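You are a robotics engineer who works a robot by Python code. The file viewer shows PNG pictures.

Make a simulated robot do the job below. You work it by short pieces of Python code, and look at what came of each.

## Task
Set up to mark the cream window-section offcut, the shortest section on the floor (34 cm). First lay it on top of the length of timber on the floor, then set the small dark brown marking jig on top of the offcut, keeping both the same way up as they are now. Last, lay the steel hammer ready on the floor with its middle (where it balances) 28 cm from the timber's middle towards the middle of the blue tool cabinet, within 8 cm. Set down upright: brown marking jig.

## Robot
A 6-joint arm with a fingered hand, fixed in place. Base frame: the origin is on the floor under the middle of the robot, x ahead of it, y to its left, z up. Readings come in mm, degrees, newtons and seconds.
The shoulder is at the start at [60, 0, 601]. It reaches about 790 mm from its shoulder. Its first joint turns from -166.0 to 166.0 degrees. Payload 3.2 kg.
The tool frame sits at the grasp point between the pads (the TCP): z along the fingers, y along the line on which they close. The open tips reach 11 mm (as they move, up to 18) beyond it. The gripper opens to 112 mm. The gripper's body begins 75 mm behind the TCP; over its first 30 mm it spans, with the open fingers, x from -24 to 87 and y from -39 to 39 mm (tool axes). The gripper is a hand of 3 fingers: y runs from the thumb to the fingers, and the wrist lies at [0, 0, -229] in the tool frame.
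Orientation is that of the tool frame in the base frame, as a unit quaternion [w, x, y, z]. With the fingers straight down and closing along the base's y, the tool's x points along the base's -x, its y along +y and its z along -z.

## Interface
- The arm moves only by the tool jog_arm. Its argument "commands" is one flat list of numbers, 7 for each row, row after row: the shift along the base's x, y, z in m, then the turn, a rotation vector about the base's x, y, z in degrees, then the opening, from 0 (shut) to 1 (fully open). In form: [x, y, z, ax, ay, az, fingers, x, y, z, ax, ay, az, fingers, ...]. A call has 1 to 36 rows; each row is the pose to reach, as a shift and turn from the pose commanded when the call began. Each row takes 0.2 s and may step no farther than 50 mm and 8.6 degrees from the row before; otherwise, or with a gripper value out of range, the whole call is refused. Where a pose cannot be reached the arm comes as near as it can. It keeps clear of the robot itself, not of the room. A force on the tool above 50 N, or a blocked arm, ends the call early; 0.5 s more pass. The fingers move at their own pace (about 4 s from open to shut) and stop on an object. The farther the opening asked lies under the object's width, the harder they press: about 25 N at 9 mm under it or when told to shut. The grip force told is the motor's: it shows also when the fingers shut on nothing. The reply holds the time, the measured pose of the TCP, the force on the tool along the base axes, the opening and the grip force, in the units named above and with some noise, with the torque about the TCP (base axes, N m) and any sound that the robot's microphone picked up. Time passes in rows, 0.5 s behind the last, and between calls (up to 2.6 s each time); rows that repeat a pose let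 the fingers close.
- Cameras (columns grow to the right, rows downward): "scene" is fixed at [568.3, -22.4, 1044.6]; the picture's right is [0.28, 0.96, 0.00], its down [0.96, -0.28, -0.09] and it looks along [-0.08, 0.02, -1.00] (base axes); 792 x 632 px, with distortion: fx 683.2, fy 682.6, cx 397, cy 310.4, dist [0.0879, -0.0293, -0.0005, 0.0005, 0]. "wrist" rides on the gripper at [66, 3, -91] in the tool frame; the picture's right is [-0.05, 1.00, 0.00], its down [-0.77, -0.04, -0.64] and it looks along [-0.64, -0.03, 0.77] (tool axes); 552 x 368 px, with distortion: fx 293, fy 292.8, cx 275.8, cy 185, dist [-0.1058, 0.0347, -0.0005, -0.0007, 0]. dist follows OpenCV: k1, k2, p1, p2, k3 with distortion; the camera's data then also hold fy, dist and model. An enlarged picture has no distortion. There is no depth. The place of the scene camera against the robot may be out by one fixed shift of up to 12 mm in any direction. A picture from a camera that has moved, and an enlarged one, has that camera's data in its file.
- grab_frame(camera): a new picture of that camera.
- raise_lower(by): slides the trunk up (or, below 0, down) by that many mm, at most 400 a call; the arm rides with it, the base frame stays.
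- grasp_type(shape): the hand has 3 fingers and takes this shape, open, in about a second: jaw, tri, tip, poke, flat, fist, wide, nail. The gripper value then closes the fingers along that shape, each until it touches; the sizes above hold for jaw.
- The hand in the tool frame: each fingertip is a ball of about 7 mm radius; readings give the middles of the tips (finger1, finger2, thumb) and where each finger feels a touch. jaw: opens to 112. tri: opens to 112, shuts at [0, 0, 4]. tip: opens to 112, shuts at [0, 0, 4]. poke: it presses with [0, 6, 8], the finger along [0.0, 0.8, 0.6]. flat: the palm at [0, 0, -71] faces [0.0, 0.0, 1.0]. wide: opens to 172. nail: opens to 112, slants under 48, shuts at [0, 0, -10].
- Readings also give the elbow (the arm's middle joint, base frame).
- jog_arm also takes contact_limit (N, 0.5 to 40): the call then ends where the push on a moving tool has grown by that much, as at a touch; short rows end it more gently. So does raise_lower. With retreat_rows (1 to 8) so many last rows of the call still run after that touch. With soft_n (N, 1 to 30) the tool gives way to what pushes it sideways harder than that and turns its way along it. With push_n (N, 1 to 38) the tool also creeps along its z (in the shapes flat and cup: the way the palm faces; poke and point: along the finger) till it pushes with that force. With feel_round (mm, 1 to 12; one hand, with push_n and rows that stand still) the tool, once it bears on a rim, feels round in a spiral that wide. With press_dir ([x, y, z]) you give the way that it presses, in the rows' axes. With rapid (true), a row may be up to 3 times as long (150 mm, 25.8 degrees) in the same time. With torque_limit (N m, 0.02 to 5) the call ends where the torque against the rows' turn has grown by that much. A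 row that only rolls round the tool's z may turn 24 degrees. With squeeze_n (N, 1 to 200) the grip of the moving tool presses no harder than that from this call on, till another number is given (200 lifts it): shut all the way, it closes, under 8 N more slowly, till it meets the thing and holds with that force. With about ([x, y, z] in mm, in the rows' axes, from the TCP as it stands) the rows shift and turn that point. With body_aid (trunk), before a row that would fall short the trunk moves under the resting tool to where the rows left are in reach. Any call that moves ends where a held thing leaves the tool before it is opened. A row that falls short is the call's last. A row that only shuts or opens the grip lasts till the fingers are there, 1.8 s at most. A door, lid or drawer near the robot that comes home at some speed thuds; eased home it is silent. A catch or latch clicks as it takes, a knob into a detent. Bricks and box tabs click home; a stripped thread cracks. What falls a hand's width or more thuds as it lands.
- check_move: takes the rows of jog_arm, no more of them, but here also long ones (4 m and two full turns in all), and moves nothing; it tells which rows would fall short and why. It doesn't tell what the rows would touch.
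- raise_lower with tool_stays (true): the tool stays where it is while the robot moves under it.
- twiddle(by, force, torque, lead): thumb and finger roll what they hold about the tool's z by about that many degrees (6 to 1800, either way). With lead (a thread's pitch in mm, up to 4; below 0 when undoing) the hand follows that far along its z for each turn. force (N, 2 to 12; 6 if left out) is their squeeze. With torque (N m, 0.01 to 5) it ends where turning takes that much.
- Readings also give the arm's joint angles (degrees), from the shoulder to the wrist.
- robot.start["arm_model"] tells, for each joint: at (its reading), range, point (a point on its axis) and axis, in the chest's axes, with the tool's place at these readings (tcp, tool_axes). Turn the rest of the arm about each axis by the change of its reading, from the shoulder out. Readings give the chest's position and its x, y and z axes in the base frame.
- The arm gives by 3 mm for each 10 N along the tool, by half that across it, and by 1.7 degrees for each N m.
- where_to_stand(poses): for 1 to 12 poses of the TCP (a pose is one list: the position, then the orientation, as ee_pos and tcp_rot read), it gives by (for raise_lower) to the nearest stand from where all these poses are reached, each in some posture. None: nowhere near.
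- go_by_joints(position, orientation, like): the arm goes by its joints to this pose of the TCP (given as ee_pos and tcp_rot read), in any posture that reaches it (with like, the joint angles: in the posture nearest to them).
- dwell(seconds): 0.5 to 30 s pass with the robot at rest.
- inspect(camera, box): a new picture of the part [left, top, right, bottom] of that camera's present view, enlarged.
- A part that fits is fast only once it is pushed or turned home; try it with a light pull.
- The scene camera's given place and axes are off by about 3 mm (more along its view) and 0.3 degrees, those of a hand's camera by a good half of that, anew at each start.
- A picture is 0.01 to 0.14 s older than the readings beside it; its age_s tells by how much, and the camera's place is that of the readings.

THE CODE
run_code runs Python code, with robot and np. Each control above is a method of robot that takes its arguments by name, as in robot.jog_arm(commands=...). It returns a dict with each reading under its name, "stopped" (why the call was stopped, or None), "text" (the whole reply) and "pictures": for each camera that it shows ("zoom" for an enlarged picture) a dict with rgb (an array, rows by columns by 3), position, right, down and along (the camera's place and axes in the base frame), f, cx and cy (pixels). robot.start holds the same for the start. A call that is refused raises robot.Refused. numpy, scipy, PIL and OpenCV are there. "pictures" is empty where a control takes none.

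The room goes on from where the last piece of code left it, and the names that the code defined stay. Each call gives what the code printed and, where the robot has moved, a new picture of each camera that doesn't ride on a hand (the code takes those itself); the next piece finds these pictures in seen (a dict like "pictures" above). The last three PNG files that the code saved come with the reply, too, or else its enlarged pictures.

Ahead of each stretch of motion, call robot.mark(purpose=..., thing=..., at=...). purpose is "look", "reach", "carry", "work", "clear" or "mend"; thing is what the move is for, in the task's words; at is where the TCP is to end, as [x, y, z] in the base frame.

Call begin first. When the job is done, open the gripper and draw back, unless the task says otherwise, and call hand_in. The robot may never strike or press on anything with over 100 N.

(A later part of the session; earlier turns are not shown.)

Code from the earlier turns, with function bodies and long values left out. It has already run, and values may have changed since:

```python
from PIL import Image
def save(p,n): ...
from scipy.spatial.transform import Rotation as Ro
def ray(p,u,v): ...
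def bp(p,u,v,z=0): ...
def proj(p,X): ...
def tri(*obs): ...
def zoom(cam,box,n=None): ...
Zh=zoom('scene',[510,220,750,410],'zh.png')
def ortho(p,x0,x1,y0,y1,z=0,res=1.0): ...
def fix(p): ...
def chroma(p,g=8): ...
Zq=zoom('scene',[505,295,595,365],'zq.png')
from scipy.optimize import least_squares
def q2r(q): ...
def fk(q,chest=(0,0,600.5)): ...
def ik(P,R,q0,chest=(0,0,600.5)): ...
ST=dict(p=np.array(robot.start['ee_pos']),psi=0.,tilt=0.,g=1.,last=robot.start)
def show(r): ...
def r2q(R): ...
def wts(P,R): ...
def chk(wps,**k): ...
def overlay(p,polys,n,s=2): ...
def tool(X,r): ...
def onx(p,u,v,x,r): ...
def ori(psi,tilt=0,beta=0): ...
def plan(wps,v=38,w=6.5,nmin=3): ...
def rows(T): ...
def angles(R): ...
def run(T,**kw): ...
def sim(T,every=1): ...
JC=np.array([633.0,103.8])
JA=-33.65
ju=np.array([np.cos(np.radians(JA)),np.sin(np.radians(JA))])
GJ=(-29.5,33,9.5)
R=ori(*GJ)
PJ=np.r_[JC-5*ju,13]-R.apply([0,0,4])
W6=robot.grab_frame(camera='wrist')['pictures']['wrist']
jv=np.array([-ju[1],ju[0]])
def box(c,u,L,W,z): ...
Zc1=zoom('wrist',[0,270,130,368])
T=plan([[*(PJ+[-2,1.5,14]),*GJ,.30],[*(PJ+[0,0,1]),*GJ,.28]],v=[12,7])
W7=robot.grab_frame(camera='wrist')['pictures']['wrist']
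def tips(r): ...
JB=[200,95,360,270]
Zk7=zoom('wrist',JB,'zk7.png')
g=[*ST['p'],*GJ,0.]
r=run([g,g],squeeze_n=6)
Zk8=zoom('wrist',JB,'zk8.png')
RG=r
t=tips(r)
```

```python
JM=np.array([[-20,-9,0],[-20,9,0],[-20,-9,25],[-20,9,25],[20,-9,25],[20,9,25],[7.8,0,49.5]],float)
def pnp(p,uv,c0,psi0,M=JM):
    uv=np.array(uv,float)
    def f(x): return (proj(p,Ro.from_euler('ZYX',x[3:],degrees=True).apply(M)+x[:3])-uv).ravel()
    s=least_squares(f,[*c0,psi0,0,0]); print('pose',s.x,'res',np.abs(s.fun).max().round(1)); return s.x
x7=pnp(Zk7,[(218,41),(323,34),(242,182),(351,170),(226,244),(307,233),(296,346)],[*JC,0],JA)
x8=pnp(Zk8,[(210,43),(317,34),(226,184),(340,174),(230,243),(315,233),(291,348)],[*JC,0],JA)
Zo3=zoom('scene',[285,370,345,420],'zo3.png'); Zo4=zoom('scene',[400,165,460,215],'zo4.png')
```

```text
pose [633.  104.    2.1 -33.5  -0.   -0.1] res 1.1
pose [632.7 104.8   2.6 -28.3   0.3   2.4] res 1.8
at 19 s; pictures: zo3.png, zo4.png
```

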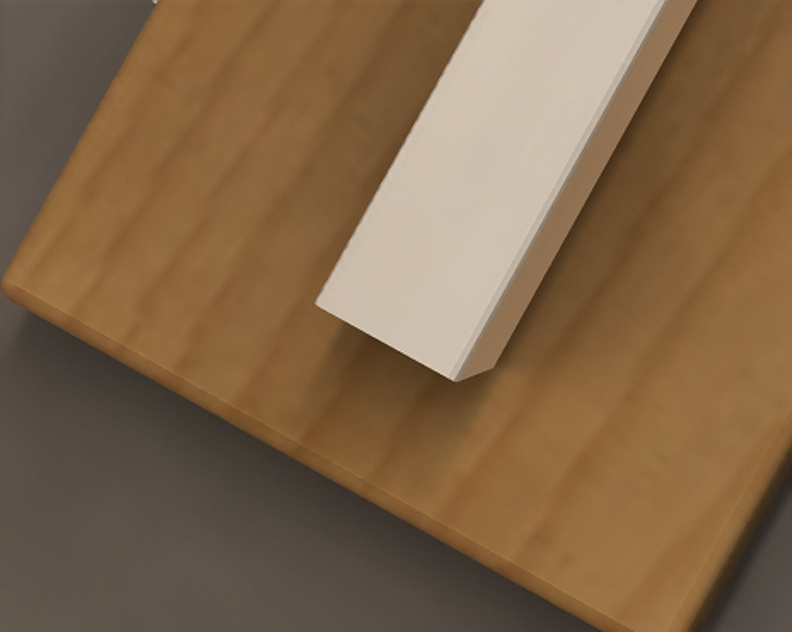

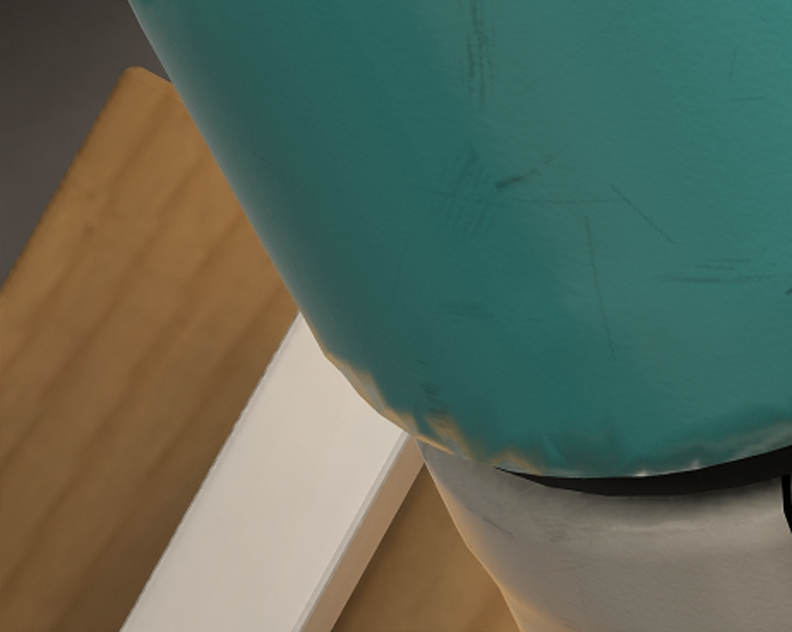

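```python
a=bp(fix(Zo3),315,304,78); b=bp(fix(Zo3),455,382,78); c=bp(fix(Zo4),300,313,78); d=bp(fix(Zo4),412,438,78)
ou=((a-c)/np.linalg.norm(a-c)+(b-d)/np.linalg.norm(b-d))[:2]; ou/=np.linalg.norm(ou); OA=np.degrees(np.arctan2(ou[1],ou[0])); OC=((a+b)/2)[:2]-170.3*ou
ov=np.array([-ou[1],ou[0]])
print(OC,OA,np.linalg.norm(a-b),'bottom corner',bp(fix(Zo3),493,368,38),b)
def inhand(x,r):
    Rt=q2r(r['tcp_rot']); return Rt.inv().apply(x[:3]-np.array(r['ee_pos'])),Rt.inv()*Ro.from_euler('ZYX',x[3:],degrees=True)
def tcp_for(ih,P,psi):
    Rt=Ro.from_euler('z',psi,degrees=True)*ih[1].inv(); return np.array(P)-Rt.apply(ih[0]),angles(Rt)
IH=inhand(x8,RG); PP,AP=tcp_for(IH,[*OC,79],OA); print(PP,AP)
p=ST['p']
T=plan([[*(p+[-5,0,25]),*GJ,0],[585,85,100,-32,33,9,0],[500,22,128,-42,AP[1],AP[2],0],[*(PP+[0,0,14]),*AP,0]],v=[14,32,36,22])
sim(T,2); c=chk(T)
if c.get('every row is in reach') is not None:
    robot.mark(purpose='carry',thing='small dark brown marking jig',at=[float(x) for x in PP])
    r=run(T)
    W9=robot.grab_frame(camera='wrist')['pictures']['wrist']
    overlay(W9,[box(OC,ou,340,18,79),box(OC,ou,40,18,79)],'ov.png')
    Zk9=zoom('wrist',JB,'zk9.png')
```

```text
[443.5 -17.6] -44.8649626225614 17.81663658266943 bottom corner [ 570.6 -131.5   38. ] [ 570.5 -131.4   78. ]
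[440.6 -13.6  91.9] [-44.5  33.3   6.5]
[628.1 107.2  19.5 -29.5  33.    9.5   0. ] [-16.9 110.   -0.   29.1 -63.8  21.9   0.6] 0.0 cam corner [524.6 154.9  34.5]
[620.3 106.2  49.2 -29.6  33.    9.5   0. ] [-17.1  98.1  -0.   49.9 -89.8  18.8  29.6] 0.0 cam corner [517.  154.1  64.2]
[583.   83.7 101.3 -32.2  33.    9.    0. ] [ -16.6   81.9   -0.    78.5 -124.8   23.3   66. ] 0.0 cam corner [482.2 136.8 116.4]
[524.8  39.9 124.5 -39.5  33.2   7.    0. ] [ -15.5   73.7   -0.    98.1 -135.9   32.8   80.4] 0.0 cam corner [433.1 107.5 139.4]
[477.3   7.4 126.  -43.2  33.3   6.5   0. ] [ -13.4   71.7   -0.   110.1 -147.4   40.8   91.5] 0.0 cam corner [390.5  81.3 140.8]
[446.  -11.  111.5 -44.4  33.3   6.5   0. ] [ -11.7   74.3   -0.   115.1 -156.1   47.8   97.4] 0.0 cam corner [360.9  64.7 126.3]
[440.6 -13.6 105.9 -44.5  33.3   6.5   0. ] [ -11.4   75.5   -0.   115.4 -157.7   49.2   98.2] 0.0 cam corner [355.5  62.2 120.7]
[440.6 -13.6 105.9 -44.5  33.3   6.5   0. ] every row is in reach
fingertips at the last pose, as now bent (base frame): [[446.0, 1.0, 99.0], [458.0, -11.0, 110.0], [433.0, -26.0, 103.0]]
{'stopped': None, 'clock': 22.2, 'ee_pos': [439.9, -13.6, 104.5], 'tcp_rot': [0.285, 0.347, 0.892, -0.057], 'wrist_force': [-0.3, 0.9, -0.8], 'moment': [-0.01, 0.04, 0.0], 'finger_gap': 14.5, 'gripper_force': 6.0, 'shape': 'jaw', 'fingertips': [[9.1, 13.8, 3.9], [-10.1, 13.7, 4.0], [0.5, -14.6, 2.2]], 'touch': [[10.2, 8.4, 4.1], [-10.1, 9.2, 4.5], [0.2, -8.6, 4.3]], 'joint angles': [-11.5, 75.9, 0.0, 115.0, -157.6, 49.2, 98.2], "joints allow a turn about the tool's z of": [70.0, -270.0], 'trunk travel left (down, up)': [-1.0, 589.0], 'chest position': [-0.3, 0.9, 517.5]}
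aim [440.6 -13.6 105.9 -44.5  33.3   6.5   0. ] angles [-44.5  33.2   6.6]
at 22 s; pictures: scene, ov.png, zk9.png
```

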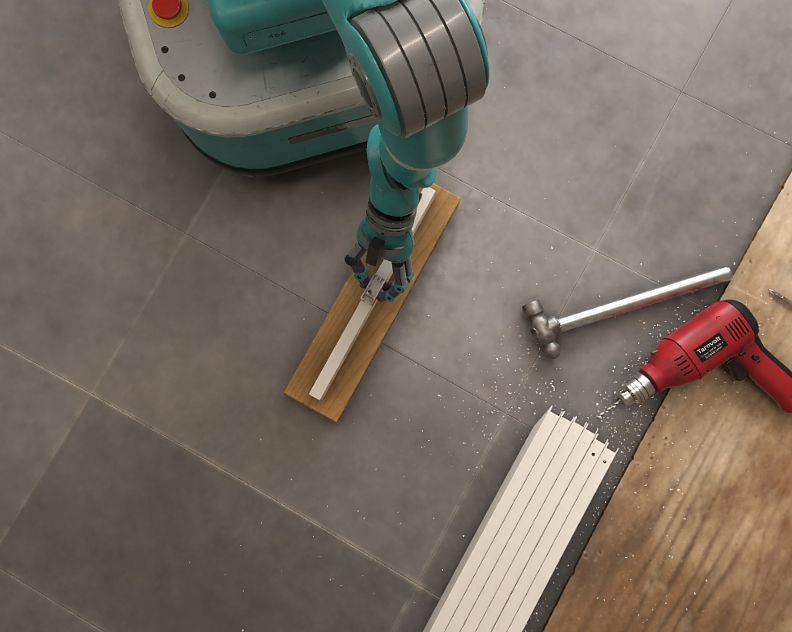

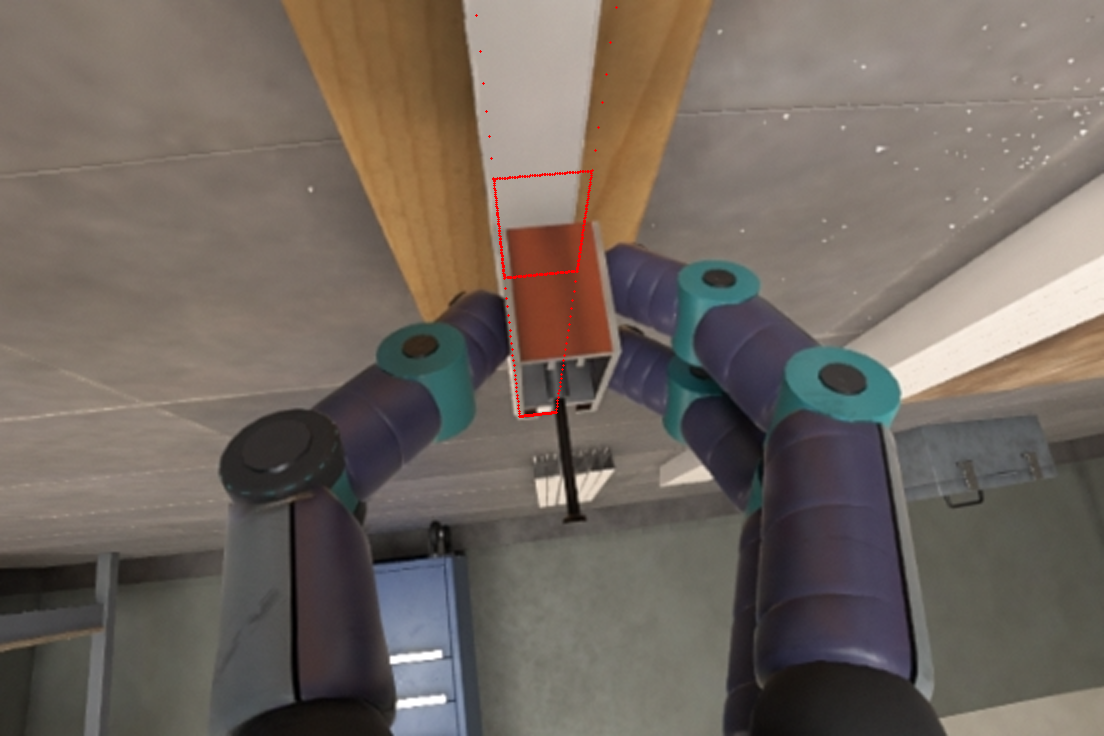

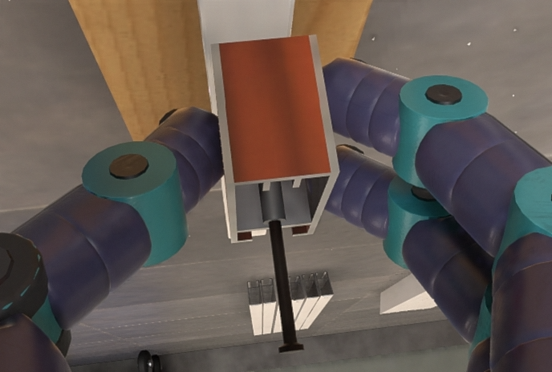

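```python
R9=ST['last']
x9=pnp(Zk9,[(210,43),(317,34),(226,184),(340,174),(230,243),(315,233),(291,348)],[*OC,92],OA)
Ze=zoom('wrist',[180,0,360,120],'ze.png')
Zs=zoom('scene',[340,260,410,316],'zs.png')
Zc2=zoom('wrist',[100,245,270,368],'zc2.png')
```

```text
pose [443.7 -17.9  89.5 -45.1  -0.    0.1] res 1.8
at 22 s; pictures: ze.png, zs.png, zc2.png
```

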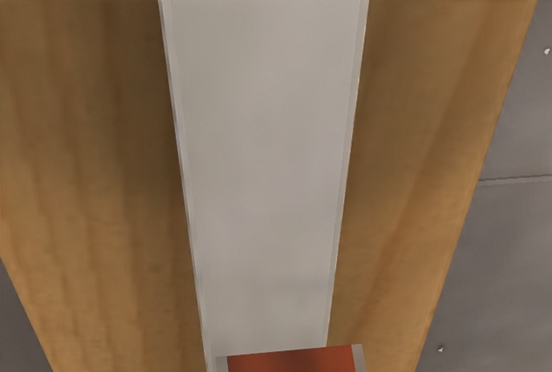

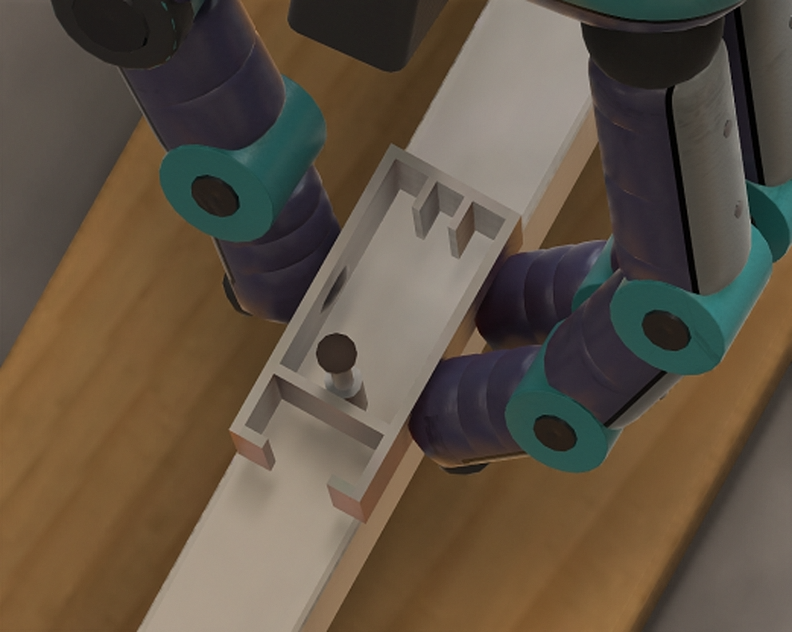

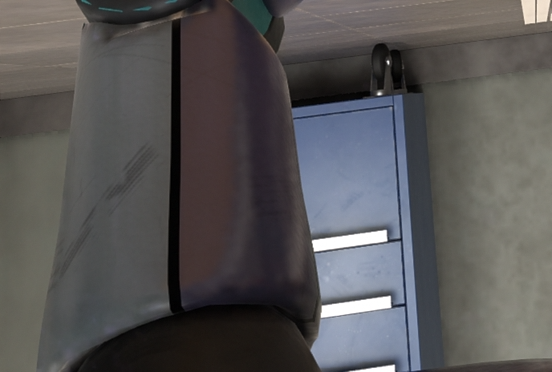

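```python
def uvz(X): X=np.atleast_2d(X); return np.c_[(X[:,:2]-OC)@ou,(X[:,:2]-OC)@ov,X[:,2]]
np.set_printoptions(precision=2)
print('cam poses',W9['position'],Zk9['position'],Ze['position'],Zk8['position'],RG['ee_pos'])
print('jig (wrist)',uvz(x9[:3]))
for z in (75,76,77,78): print(z,uvz(np.array([bp(Ze,u,v,z) for u,v in [(159,0),(369,0),(202,344),(328,344)]]))[:,:2].ravel())
for z in (115,117): print('jig top (scene)',uvz(np.array([bp(fix(Zs),u,v,z) for u,v in [(391,144),(521,216),(359,503),(230,430)]]))[:,:2].ravel())
print('jig bottom corner (scene)',uvz(bp(fix(Zs),363,523,91)))
print('offcut (scene)',uvz(np.array([bp(fix(Zs),u,v,78) for u,v in [(488,0),(590,110),(137,630),(298,630)]]))[:,:2].ravel())
print('cabinet castor front',tri((Zc1,347,71),(Zc2,380,43)),bp(Zc2,380,43),bp(Zc1,347,71),'other',bp(Zc1,25,129))
print('cabinet corner',tri((Zc1,358,152),(Zc2,393,96)))
```

```text
cam poses [359.4  53.7 144.2] [359.4  53.7 144.2] [359.4  53.7 144.2] [530.5 147.   57.4] [628.5, 107.3, 15.6]
jig (wrist) [[ 0.33 -0.09 89.52]]
75 [-54.16 -10.54 -52.89   8.06   0.55 -10.84   3.7    8.25]
76 [-54.97 -10.52 -53.71   7.82  -1.04 -10.81   2.06   8.  ]
77 [-55.78 -10.49 -54.53   7.57  -2.64 -10.79   0.42   7.76]
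78 [-56.58 -10.47 -55.36   7.33  -4.24 -10.76  -1.22   7.51]
jig top (scene) [-20.37  -7.49 -20.26  10.6   19.83  10.34  19.59  -7.65]
jig top (scene) [-20.15  -7.3  -20.04  10.76  19.96  10.5   19.72  -7.46]
jig bottom corner (scene) [[20.15 10.08 91.  ]]
offcut (scene) [-46.46  -9.29 -40.37   8.8   44.79  -9.27  35.05   8.46]
cabinet castor front (array([ 1562.53, -1591.46,     1.03]), [1.1, 1.1]) [ 1580.64 -1615.71     0.  ] [ 1561.79 -1590.8      0.  ] other [ 1388.59 -2195.36     0.  ]
cabinet corner (array([ 1554.84, -1542.87,   127.37]), [0.5, 0.5])
at 22 s; pictures: none, as the robot has not moved
```

```python
ST['p']=np.array(ST['last']['ee_pos'],float); p=ST['p'].copy(); q=p[:2]-1.55*ov
T=[[*(p[:2]+(q-p[:2])*f),p[2]-dz,*AP,0] for f,dz in [(.6,3),(1,6),(1,8.5),(1,10),(1,11),(1,12),(1,13),(1,14),(1,15)]]
r=run(T,contact_limit=2.0)
print(uvz(np.array(r['ee_pos']))-uvz(p))
Zk10=zoom('wrist',[190,60,370,270],'zk10.png')
Zs=zoom('scene',[340,260,410,316],'zs.png')
```

```text
STOPPED clock: 24.5
ee_pos: [439.6, -15.3, 92.6]
tcp_rot: [0.285, 0.347, 0.892, -0.057]
wrist_force: [-0.2, 0.1, 1.2]
moment: [-0.02, -0.02, -0.01]
finger_gap: 14.6
gripper_force: 6.2
shape: jaw
fingertips: [[9.1, 13.8, 3.9], [-10.1, 13.7, 4.0], [0.5, -14.6, 2.2]]
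touch: [[10.3, 9.2, 2.9], [-10.4, 9.5, 3.7], [0.6, -8.9, 3.6]]
joint angles: [-10.9, 78.0, 0.0, 113.3, -158.4, 49.6, 98.3]
elbow: [351.5, 52.2, 547.7]
joints allow a turn about the tool's z of: [70.0, -270.0]
trunk travel left (down, up): [-1.0, 589.0]
chest position: [-0.3, 0.9, 517.4]
chest axes: [[1.0, 0.0, 0.0001], [0.0, 1.0, -0.0001], [-0.0001, 0.0001, 1.0]]
stopped in row 9: the force on the tool changed by as much as was asked; the commanded pose now lies on the row's line, as far along as the tool got
aim [438.81 -14.7   89.5  -44.48  33.29   6.53   0.  ] angles [-44.48  33.21   6.59]
[[  0.99  -1.42 -11.9 ]]
at 24 s; pictures: scene, zk10.png, zs.png
```

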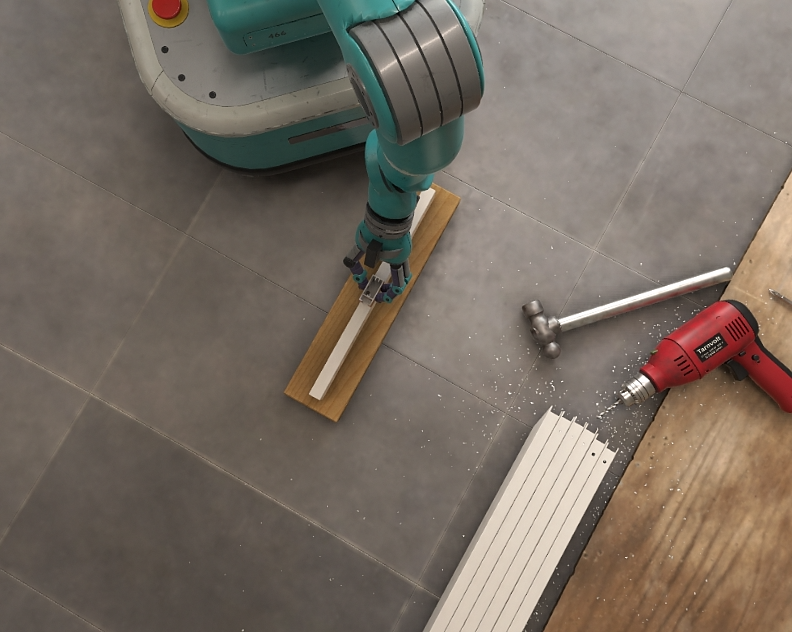

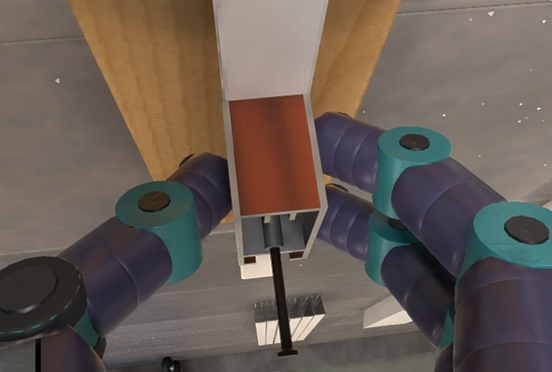

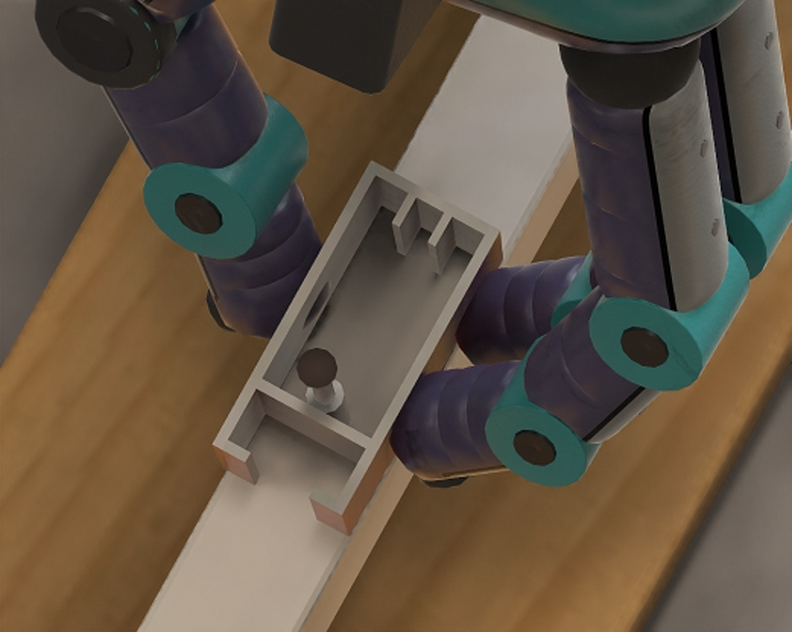

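```python
np.set_printoptions(precision=1)
Z=fix(Zq)
for nm,uv in dict(face1=(148,107),face2=(296,44),face3=(186,208),face4=(345,142),ballL=(333,495),ballR=(493,490),ballB=(430,573),top=(235,365),h1=(470,207),h2=(500,335),h3=(790,113),h4=(790,245),col1=(415,192),col2=(460,357)).items(): print(nm,bp(Z,*uv,17))
Z=fix(Zh)
print([bp(Z,*uv,13) for uv in [(706,157),(722,203),(728,178)]])
HG=np.array([561.5,280,13.]); HA=-89.1
for th in (-5,-10,-15,-20,-25,-30):
    out=[]
    for b in (10,12,14,16,18,20,22,25,28):
        R=ori(HA,th,b); P=HG-R.apply([0,0,4]); out.append(np.linalg.norm(P-R.apply([0,0,229])-[60,0,517]))
    print(th,np.array(out))
```

```text
face1 [520.1 191.1  17. ]
face2 [516.8 218.3  17. ]
face3 [538.3 192.3  17. ]
face4 [535.  221.4  17. ]
ballL [591.5 201.9  17. ]
ballR [598.2 228.   17. ]
ballB [608.6 213.7  17. ]
top [566.  192.4  17. ]
h1 [551.4 238.5  17. ]
h2 [573.5 236.9  17. ]
h3 [551.2 295.3  17. ]
h4 [572.6 288.6  17. ]
col1 [546.4 230.3  17. ]
col2 [575.2 229.3  17. ]
[array([545.9, 499. ,  13. ]), array([568. , 499.3,  13. ]), array([557.9, 505.6,  13. ])]
-5 [596.6 591.2 586.  581.1 576.5 572.1 568.1 562.6 557.9]
-10 [589.8 584.3 579.1 574.2 569.6 565.3 561.3 555.9 551.3]
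-15 [584.4 579.  573.8 568.9 564.3 560.  556.  550.7 546.1]
-20 [580.7 575.2 570.1 565.2 560.6 556.3 552.3 547.  542.6]
-25 [578.7 573.2 568.  563.1 558.5 554.3 550.3 545.1 540.6]
-30 [578.4 572.9 567.7 562.8 558.2 554.  550.  544.8 540.3]
at 24 s; pictures: none, as the robot has not moved
```

```python
GH=(HA,-20,20); R=ori(*GH); PH=np.array([561.8,280,15.5])-R.apply([0,0,4]); print(PH)
p=ST['p']; b=p[:2]-20*ou
WP=[[*b,p[2]+50,AP[0],AP[1]-3,AP[2]+1,.36],[455,90,160,-55,10,9,.38],[520,215,125,-78,-13,15,.38],[*(PH+[-8,-7,42]),*GH,.38]]
T=plan(WP,v=[18,32,36,26],w=5.5); sim(T); c=chk(T)
c=chk(list(T)+[[*PH,*GH,.3]])
```

```text
[560.5 278.7  19. ]
[435.9 -14.9 101.5 -44.5  33.2   6.7   0.1] [ -11.2   76.4    0.   115.7 -159.2   50.4   99. ] 0.0 cam corner [350.7  60.7 116.4]
[430.3 -12.4 118.1 -44.5  32.7   6.9   0.2] [ -11.5   73.     0.   119.6 -159.9   50.4  100. ] 0.0 cam corner [345.   62.9 134.1]
[426.3  -6.6 134.9 -44.5  31.4   7.3   0.3] [ -12.    69.2    0.   122.8 -159.8   48.5  101.2] 0.0 cam corner [340.9  68.1 153.3]
[425.6   1.3 144.4 -44.6  29.8   7.6   0.4] [ -12.5   66.5    0.   124.  -159.    45.3  102.4] 0.0 cam corner [340.5  75.3 166.1]
[429.8  18.2 150.8 -46.   25.9   7.9   0.4] [ -13.6   63.7    0.   122.3 -154.2   36.8  104.1] 0.0 cam corner [347.5  92.9 180. ]
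[437.7  42.8 155.8 -48.8  20.3   8.2   0.4] [ -14.9   61.4    0.   118.1 -144.5   24.9  104.1] 0.0 cam corner [361.1 118.6 195.7]
[447.3  69.7 159.1 -52.3  14.3   8.6   0.4] [ -15.9   60.5    0.   112.6 -127.2   13.7   96.8] 0.0 cam corner [377.8 145.9 209.9]
[456.5  93.6 160.  -55.5   9.3   9.1   0.4] [-16.6  60.9   0.  107.4 -90.2   6.8  67.5] 0.0 cam corner [393.7 169.3 219.5]
[466.2 115.6 158.2 -59.    4.8   9.8   0.4] [-17.1  62.2   0.  102.3 -26.9   6.2   9.2] 0.0 cam corner [409.9 190.3 225. ]
[477.2 137.8 154.1 -62.9   0.5  10.7   0.4] [-17.6  64.3  -0.   97.    6.6   9.5 -20.7] 0.0 cam corner [427.6 210.8 227.6]
[488.9 159.6 148.  -67.1  -3.7  11.7   0.4] [-18.1  66.9  -0.   91.7  21.6  12.7 -31.5] 0.0 cam corner [445.6 230.4 227.5]
[500.8 180.8 140.5 -71.3  -7.5  12.9   0.4] [-18.8  69.8  -0.   86.7  31.5  14.7 -36.5] 0.0 cam corner [463.1 248.9 225. ]
[512.2 200.9 131.9 -75.3 -10.9  14.1   0.4] [-19.7  72.9  -0.   81.9  39.5  15.7 -39. ] 0.0 cam corner [479.1 266.3 220.4]
[522.6 219.6 122.3 -78.9 -13.7  15.3   0.4] [-20.8  76.1  -0.   77.4  46.2  15.7 -40.1] 0.0 cam corner [493.  282.4 213.9]
[532.3 237.1 107.7 -82.2 -16.   16.7   0.4] [-22.1  80.2  -0.   72.2  52.8  14.9 -41. ] 0.0 cam corner [505.3 297.5 201.7]
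[541.7 253.4  88.1 -85.4 -18.1  18.1   0.4] [-23.5  85.5  -0.   65.6  58.3  13.5 -40.6] 0.0 cam corner [516.5 311.9 183.7]
[548.9 265.8  70.3 -87.9 -19.4  19.4   0.4] [-24.7  90.4  -0.   59.   59.1  12.2 -36.8] 0.0 cam corner [524.8 323.1 166.9]
[552.5 271.7  61.  -89.1 -20.   20.    0.4] [-25.4  93.1  -0.   55.1  57.2  11.6 -32.5] 0.0 cam corner [528.7 328.6 158. ]
[552.5 271.7  61.  -89.1 -20.   20.    0.4] every row is in reach
fingertips at the last pose, as now bent (base frame): [[567.0, 281.0, 67.0], [568.0, 262.0, 60.0], [540.0, 274.0, 55.0]]
[560.5 278.7  19.  -89.1 -20.   20.    0.3] every row is in reach
fingertips at the last pose, as now bent (base frame): [[575.0, 288.0, 25.0], [576.0, 269.0, 18.0], [548.0, 281.0, 13.0]]
at 24 s; pictures: scene
```

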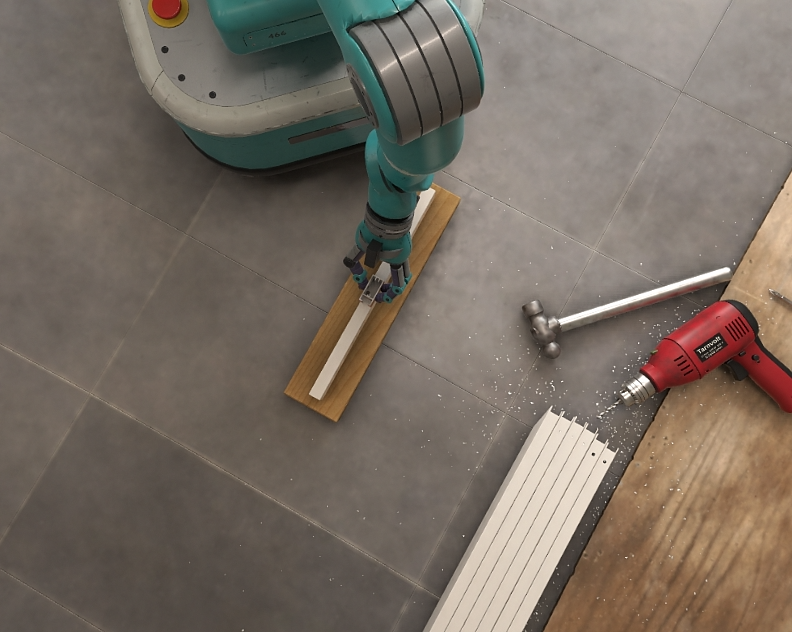

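```python
b1=p[:2]-7*ou; b2=p[:2]-15*ou
WP=[[*b1,p[2]+24,AP[0],AP[1]-1,AP[2],.36],[*b2,p[2]+52,AP[0],AP[1]-5,AP[2]-2,.36],[470,75,165,-55,9,-3,.38],[527,205,120,-78,-14,10,.38],[*(PH+[-8,-7,42]),*GH,.38]]
ST['g']=.36
T=plan(WP,v=[18,20,32,36,26],w=5.5); sim(T); c=chk(T)
ST['g']=0
```

```text
[438.2 -13.9  99.5 -44.5  33.2   6.5   0.4] [ -11.4   76.7   -0.   114.8 -158.3   49.7   98.7] 0.0 cam corner [353.1  61.9 114.5]
[435.2 -10.9 114.  -44.5  32.5   6.5   0.4] [ -11.7   73.6   -0.   117.7 -158.    48.6   99.2] 0.0 cam corner [350.2  64.7 130.4]
[430.4  -7.3 135.9 -44.5  30.2   5.5   0.4] [ -11.8   68.2   -0.   121.  -154.8   43.6   98.8] 0.0 cam corner [346.9  68.7 156.9]
[430.   -0.7 148.5 -44.7  26.6   3.7   0.4] [ -11.9   64.2   -0.   120.5 -146.7   35.    95.4] 0.0 cam corner [349.5  76.3 176.7]
[437.7  15.4 155.9 -46.5  22.    1.4   0.4] [ -13.2   61.8   -0.   115.4 -123.9   23.9   80.9] 0.0 cam corner [363.7  95.1 192.8]
[450.   37.6 161.3 -49.6  16.9  -1.    0.4] [-14.5  61.4  -0.  107.  -77.6  18.9  40.8] 0.0 cam corner [385.2 120.3 207.8]
[463.1  61.5 164.4 -53.   11.8  -2.7   0.4] [-15.3  62.7  -0.   97.8 -41.2  24.5   5.3] 0.0 cam corner [407.8 145.6 219.8]
[473.7  82.8 164.7 -56.2   7.4  -2.9   0.4] [-15.6  64.6  -0.   90.5 -25.8  30.7  -9.6] 0.0 cam corner [426.  166.2 227.7]
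[483.4 103.7 161.8 -59.6   3.1  -1.9   0.4] [-15.6  66.7  -0.   84.7 -15.9  34.6 -17.5] 0.0 cam corner [442.2 184.9 231.8]
[493.1 125.1 156.  -63.4  -1.1  -0.1   0.4] [-15.6  69.1  -0.   79.9  -7.2  36.2 -22.1] 0.0 cam corner [457.6 203.  232.7]
[502.6 146.7 148.1 -67.4  -5.2   2.4   0.4] [-15.7  71.5  -0.   76.4   1.5  35.7 -25. ] 0.0 cam corner [471.8 220.4 230.7]
[511.8 168.2 138.6 -71.4  -8.9   5.2   0.4] [-16.2  74.   -0.   73.8  10.6  33.3 -27. ] 0.0 cam corner [484.5 237.6 226. ]
[520.6 189.3 128.2 -75.3 -12.    8.    0.4] [-17.1  76.5  -0.   71.7  19.8  29.9 -28.6] 0.0 cam corner [495.7 254.7 219.3]
[528.9 209.7 117.3 -78.8 -14.5  10.6   0.4] [-18.4  79.1  -0.   69.4  28.4  26.2 -29.6] 0.0 cam corner [505.5 272.  211.1]
[536.7 229.5 103.1 -82.2 -16.6  13.3   0.4] [-20.2  82.5  -0.   66.4  37.6  22.  -30.9] 0.0 cam corner [514.  289.3 198.6]
[544.1 248.9  85.2 -85.4 -18.4  16.2   0.4] [-22.3  86.7  -0.   62.4  47.7  17.3 -32.8] 0.0 cam corner [521.3 306.8 181.8]
[549.7 264.2  69.3 -87.9 -19.5  18.7   0.4] [-24.3  90.8  -0.   57.9  54.9  13.5 -33.6] 0.0 cam corner [526.4 321.2 166.2]
[552.5 271.7  61.  -89.1 -20.   20.    0.4] [-25.4  93.1  -0.   55.1  57.2  11.6 -32.5] 0.0 cam corner [528.7 328.6 158. ]
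[552.5 271.7  61.  -89.1 -20.   20.    0.4] every row is in reach
fingertips at the last pose, as now bent (base frame): [[567.0, 281.0, 67.0], [568.0, 262.0, 60.0], [540.0, 274.0, 55.0]]
at 24 s; pictures: scene
```

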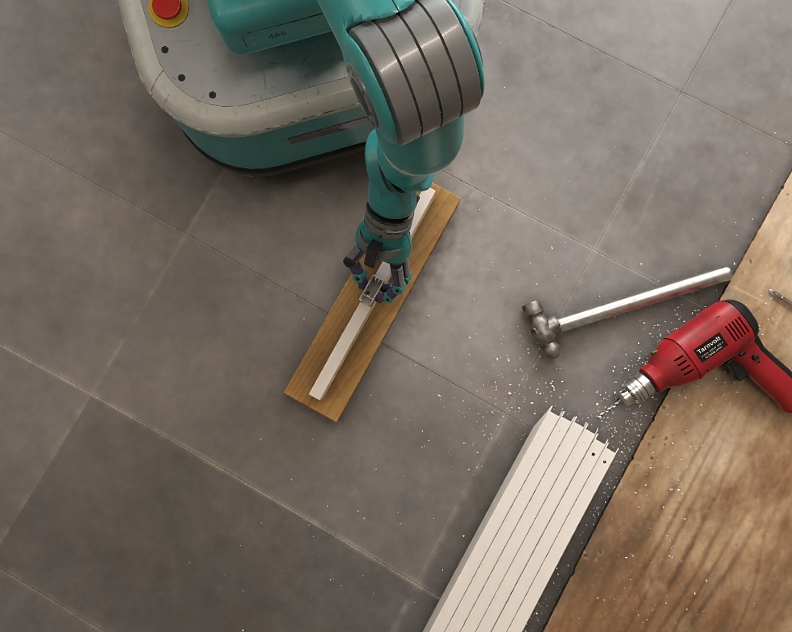

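```python
robot.mark(purpose='clear',thing='small dark brown marking jig',at=[float(b2[0]),float(b2[1]),float(p[2]+52)])
r=run([[*ST['p'],*AP,.36]])
Zc3=zoom('wrist',[70,245,260,368],'zc3.png')
robot.mark(purpose='reach',thing='steel hammer',at=[float(x) for x in PH])
T=plan(WP,v=[18,20,26,36,26],w=5.0)
r=run(T)
W11=robot.grab_frame(camera='wrist')['pictures']['wrist']
overlay(W11,[[[551.4,238.5,17],[573.5,237,17],[568,499,12],[546,499,12]]],'ov.png')
Zs=zoom('scene',[340,260,410,316],'zs.png')
```

```text
{'stopped': None, 'clock': 25.9, 'ee_pos': [439.6, -15.3, 92.4], 'tcp_rot': [0.285, 0.347, 0.892, -0.057], 'wrist_force': [-0.1, -0.2, -0.4], 'mean force': [0.09, 0.0, 0.29], 'moment': [0.0, -0.02, 0.02], 'finger_gap': 38.8, 'gripper_force': 0.1, 'shape': 'jaw', 'fingertips': [[10.1, 26.0, 4.6], [-9.3, 25.6, 5.0], [-0.1, -27.8, 3.9]], 'joint angles': [-10.9, 78.0, 0.0, 113.2, -158.4, 49.6, 98.3], "joints allow a turn about the tool's z of": [70.0, -270.0], 'trunk travel left (down, up)': [-1.0, 589.0], 'chest position': [-0.3, 0.9, 517.5]}
aim [439.6 -15.3  92.6 -44.5  33.3   6.5   0.4] angles [-44.5  33.2   6.6]
{'stopped': None, 'clock': 30.3, 'ee_pos': [552.2, 271.0, 61.4], 'tcp_rot': [-0.002, 0.704, 0.668, 0.24], 'wrist_force': [-0.5, -0.6, 0.0], 'moment': [0.0, -0.01, -0.01], 'finger_gap': 40.8, 'gripper_force': 0.0, 'shape': 'jaw', 'fingertips': [[9.4, 27.1, 4.9], [-9.3, 26.8, 5.0], [-0.1, -27.8, 3.9]], 'joint angles': [-25.4, 92.9, 0.0, 55.3, 55.9, 11.7, -31.1], "joints allow a turn about the tool's z of": [210.0, -140.0], 'trunk travel left (down, up)': [-1.0, 589.0], 'chest position': [-0.3, 0.9, 517.5]}
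aim [552.5 271.7  61.  -89.1 -20.   20.    0.4] angles [-89.5 -19.9  19.8]
at 30 s; pictures: scene, zc3.png, ov.png, zs.png
```

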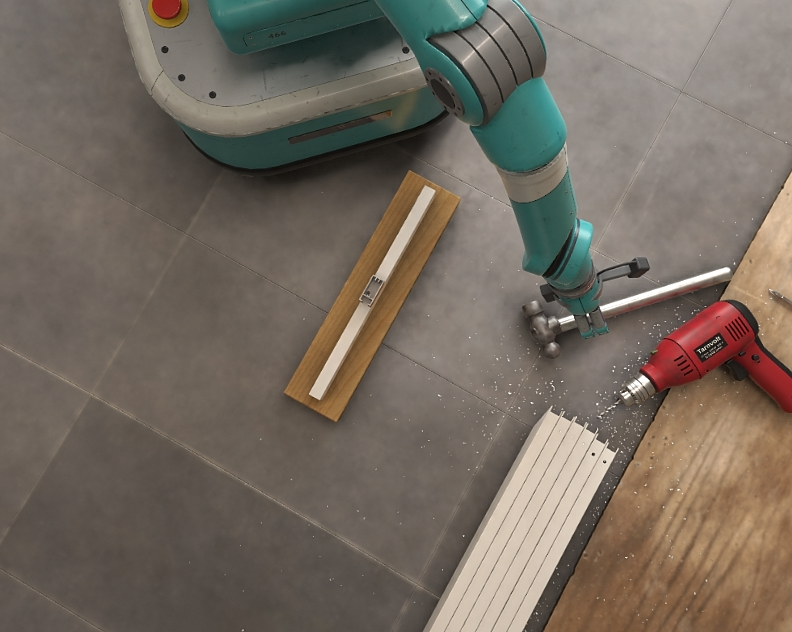

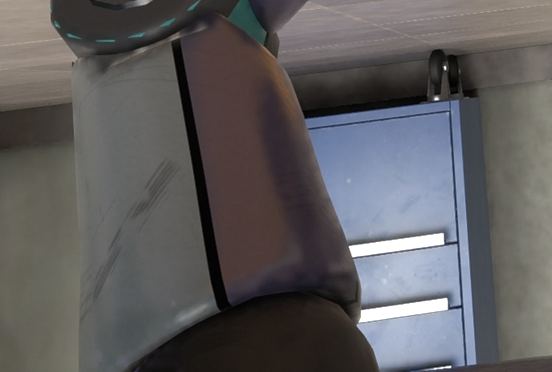

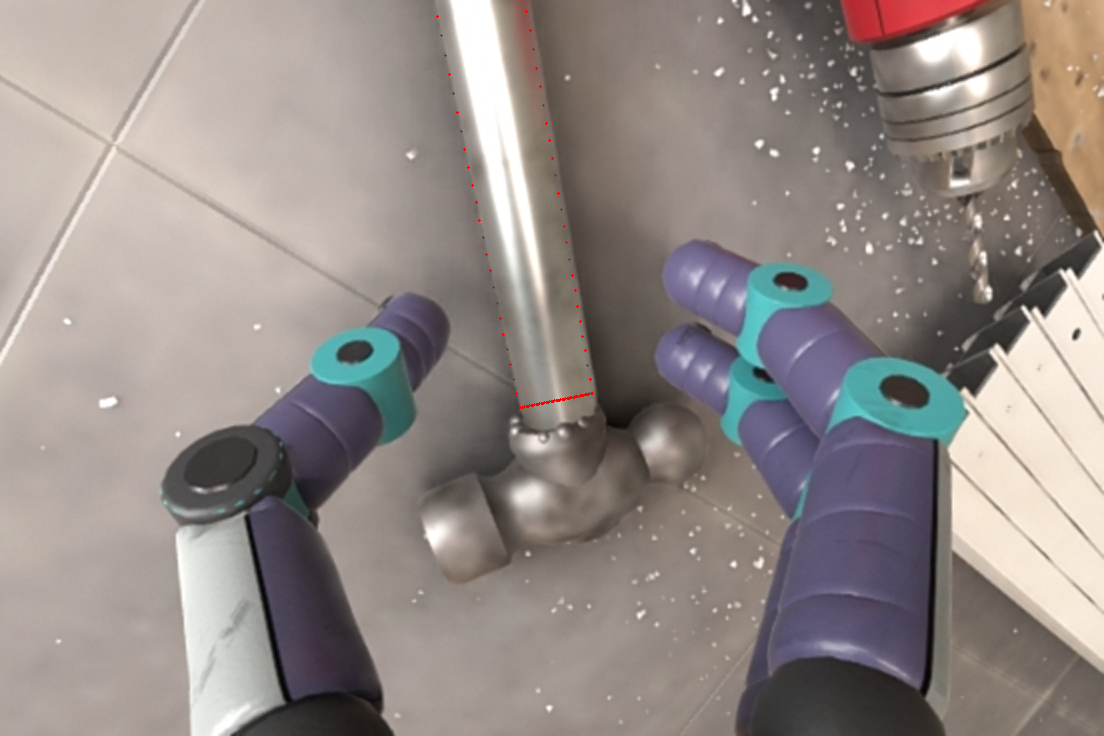

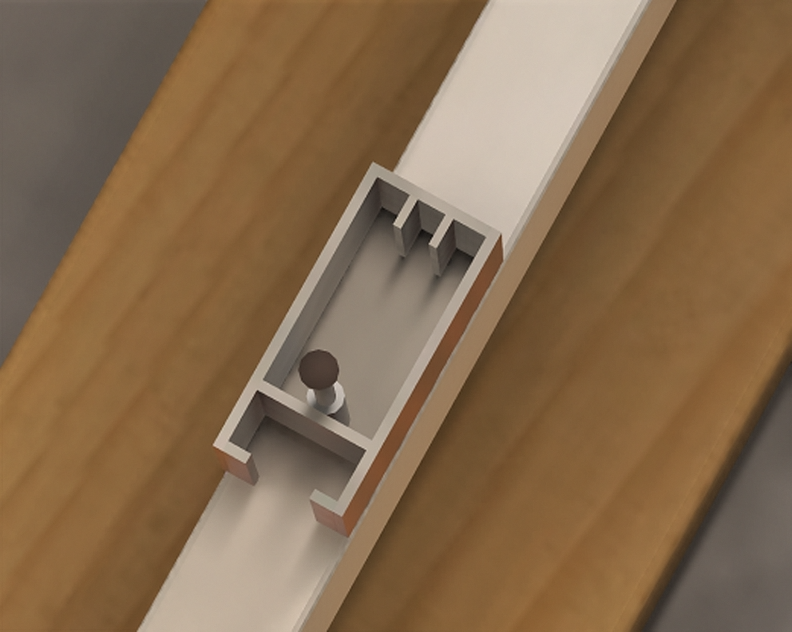

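```python
Z=fix(Zq)
print('ball',tri((Z,413,493),(W11,334,221.5)))
print('collar/handle',tri((Z,485,271),(W11,279,204)))
print('tile cross',tri((fix(Zh),286,101),(W11,56.5,72.5)),bp(fix(Zh),286,101),bp(W11,56.5,72.5))
print('chip',tri((fix(Zh),302,253),(W11,205.3,77)),bp(fix(Zh),302,253),bp(W11,205.3,77))
for z in (14,16,18):
    print(z,[ (bp(W11,*a,z)+bp(W11,*b,z))/2 for a,b in [((241,120),(286,112)),((222,20),(268,13))]])
Zh2=zoom('wrist',[180,100,380,300],'zh2.png')
```

```text
ball (array([595.1, 214.5,  19.7]), [0.3, 0.3])
collar/handle (array([562.2, 236.7,  20.5]), [0.3, 0.3])
tile cross (array([467.9, 325.3,   1.8]), [1.2, 1.2]) [467.  326.8   0. ] [468.2 324.6   0. ]
chip (array([537.1, 310. ,   8.6]), [0.3, 0.3]) [536.6 312.6   0. ] [538.1 310.5   0. ]
14 [array([563.1, 285.7,  14. ]), array([562. , 335.1,  14. ])]
16 [array([562.6, 286. ,  16. ]), array([561.5, 334.7,  16. ])]
18 [array([562.1, 286.2,  18. ]), array([561. , 334.3,  18. ])]
at 30 s; pictures: zh2.png
```

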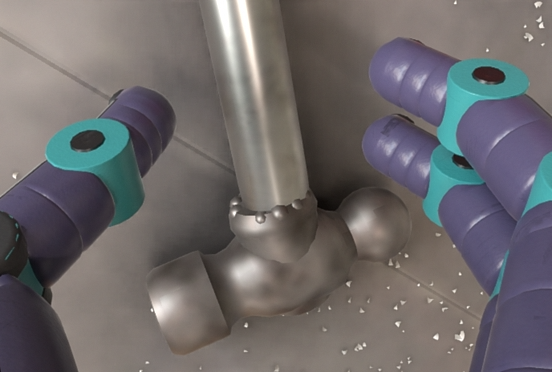

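```python
R=ori(*GH); PH=np.array([562.0,280,16.0])-R.apply([0,0,4])
ST['p']=np.array(ST['last']['ee_pos'],float)
T=plan([[*(PH+[-6.5,-4,19]),*GH,.34],[*PH,*GH,.29]],v=[12,8]); c=chk(T)
r=run(T,contact_limit=4); print(tips(r))
W12=robot.grab_frame(camera='wrist')['pictures']['wrist']
overlay(W12,[[[551.4,238.5,17],[573.5,237,17],[568,499,12],[546,499,12]]],'ov.png')
```

```text
[560.7 278.7  19.5 -89.1 -20.   20.    0.3] every row is in reach
fingertips at the last pose, as now bent (base frame): [[588.0, 288.0, 28.0], [589.0, 269.0, 22.0], [536.0, 284.0, 8.0]]
{'stopped': None, 'clock': 32.7, 'ee_pos': [561.9, 277.9, 21.3], 'tcp_rot': [0.0, 0.703, 0.669, 0.242], 'wrist_force': [-0.2, -0.3, 0.4], 'moment': [0.03, 0.0, 0.02], 'finger_gap': 32.6, 'gripper_force': 0.0, 'shape': 'jaw', 'fingertips': [[10.6, 23.3, 4.4], [-9.5, 22.6, 4.4], [-0.1, -22.9, 2.7]], 'joint angles': [-25.8, 107.8, 0.0, 30.4, 24.4, 19.7, -2.7], "joints allow a turn about the tool's z of": [170.0, -170.0], 'trunk travel left (down, up)': [-1.0, 589.0], 'chest position': [-0.3, 0.9, 517.5]}
aim [560.7 278.7  19.5 -89.1 -20.   20.    0.3] angles [-89.3 -19.9  20.1]
[[585.2 286.8  28.6]
 [584.8 268.   21.5]
 [541.3 281.1  11.5]]
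at 33 s; pictures: scene, ov.png
```

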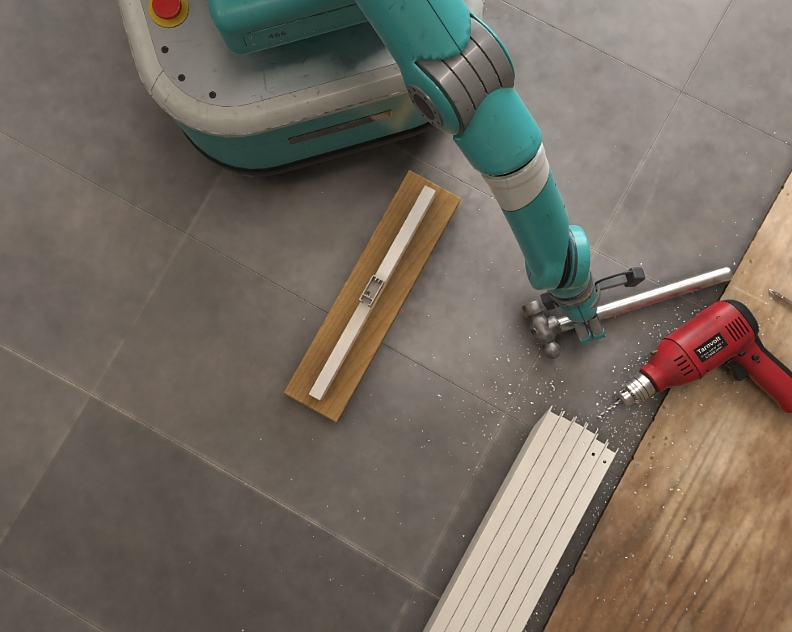

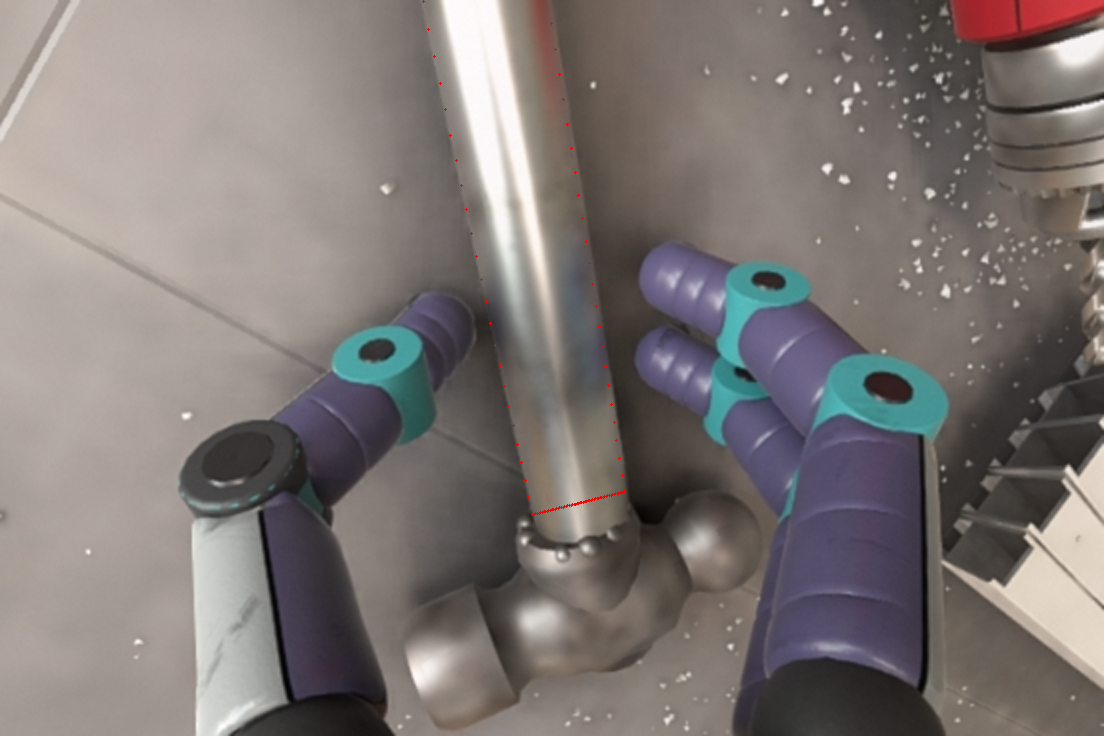

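```python
ST['p']=np.array(ST['last']['ee_pos'],float); p=ST['p']+[-0.8,0,-3.2]
r=run([[*(ST['p']+[-.4,0,-1.6]),*GH,.26],[*p,*GH,.23],[*p,*GH,0],[*p,*GH,0]],squeeze_n=40); print(tips(r)); RH=r
W13=robot.grab_frame(camera='wrist')['pictures']['wrist']
overlay(W13,[[[551.4,238.5,17],[573.5,237,17],[568,499,12],[546,499,12]]],'ov.png')
```

```text
{'stopped': None, 'clock': 34.1, 'ee_pos': [560.5, 278.1, 17.0], 'tcp_rot': [-0.001, 0.703, 0.669, 0.242], 'wrist_force': [-0.4, 0.6, 0.8], 'mean force': [-1.28, 0.68, 0.43], 'moment': [0.04, 0.02, 0.04], 'finger_gap': 22.4, 'gripper_force': 24.8, 'shape': 'jaw', 'fingertips': [[10.3, 14.2, 3.3], [-9.6, 16.7, 3.9], [0.1, -14.6, 1.5]], 'touch': [[8.7, 10.3, 1.8], [-9.8, 13.0, 2.6], [0.6, -11.2, 3.0]], 'joint angles': [-25.8, 109.2, 0.0, 28.2, 22.9, 20.7, -1.6], "joints allow a turn about the tool's z of": [170.0, -170.0], 'trunk travel left (down, up)': [-1.0, 589.0], 'chest position': [-0.3, 0.9, 517.5]}
aim [561.1 277.9  18.1 -89.1 -20.   20.    0. ] angles [-89.3 -20.   20.1]
[[574.9 287.4  22.2]
 [577.6 268.6  15.7]
 [547.3 280.2  11. ]]
at 34 s; pictures: scene, ov.png
```

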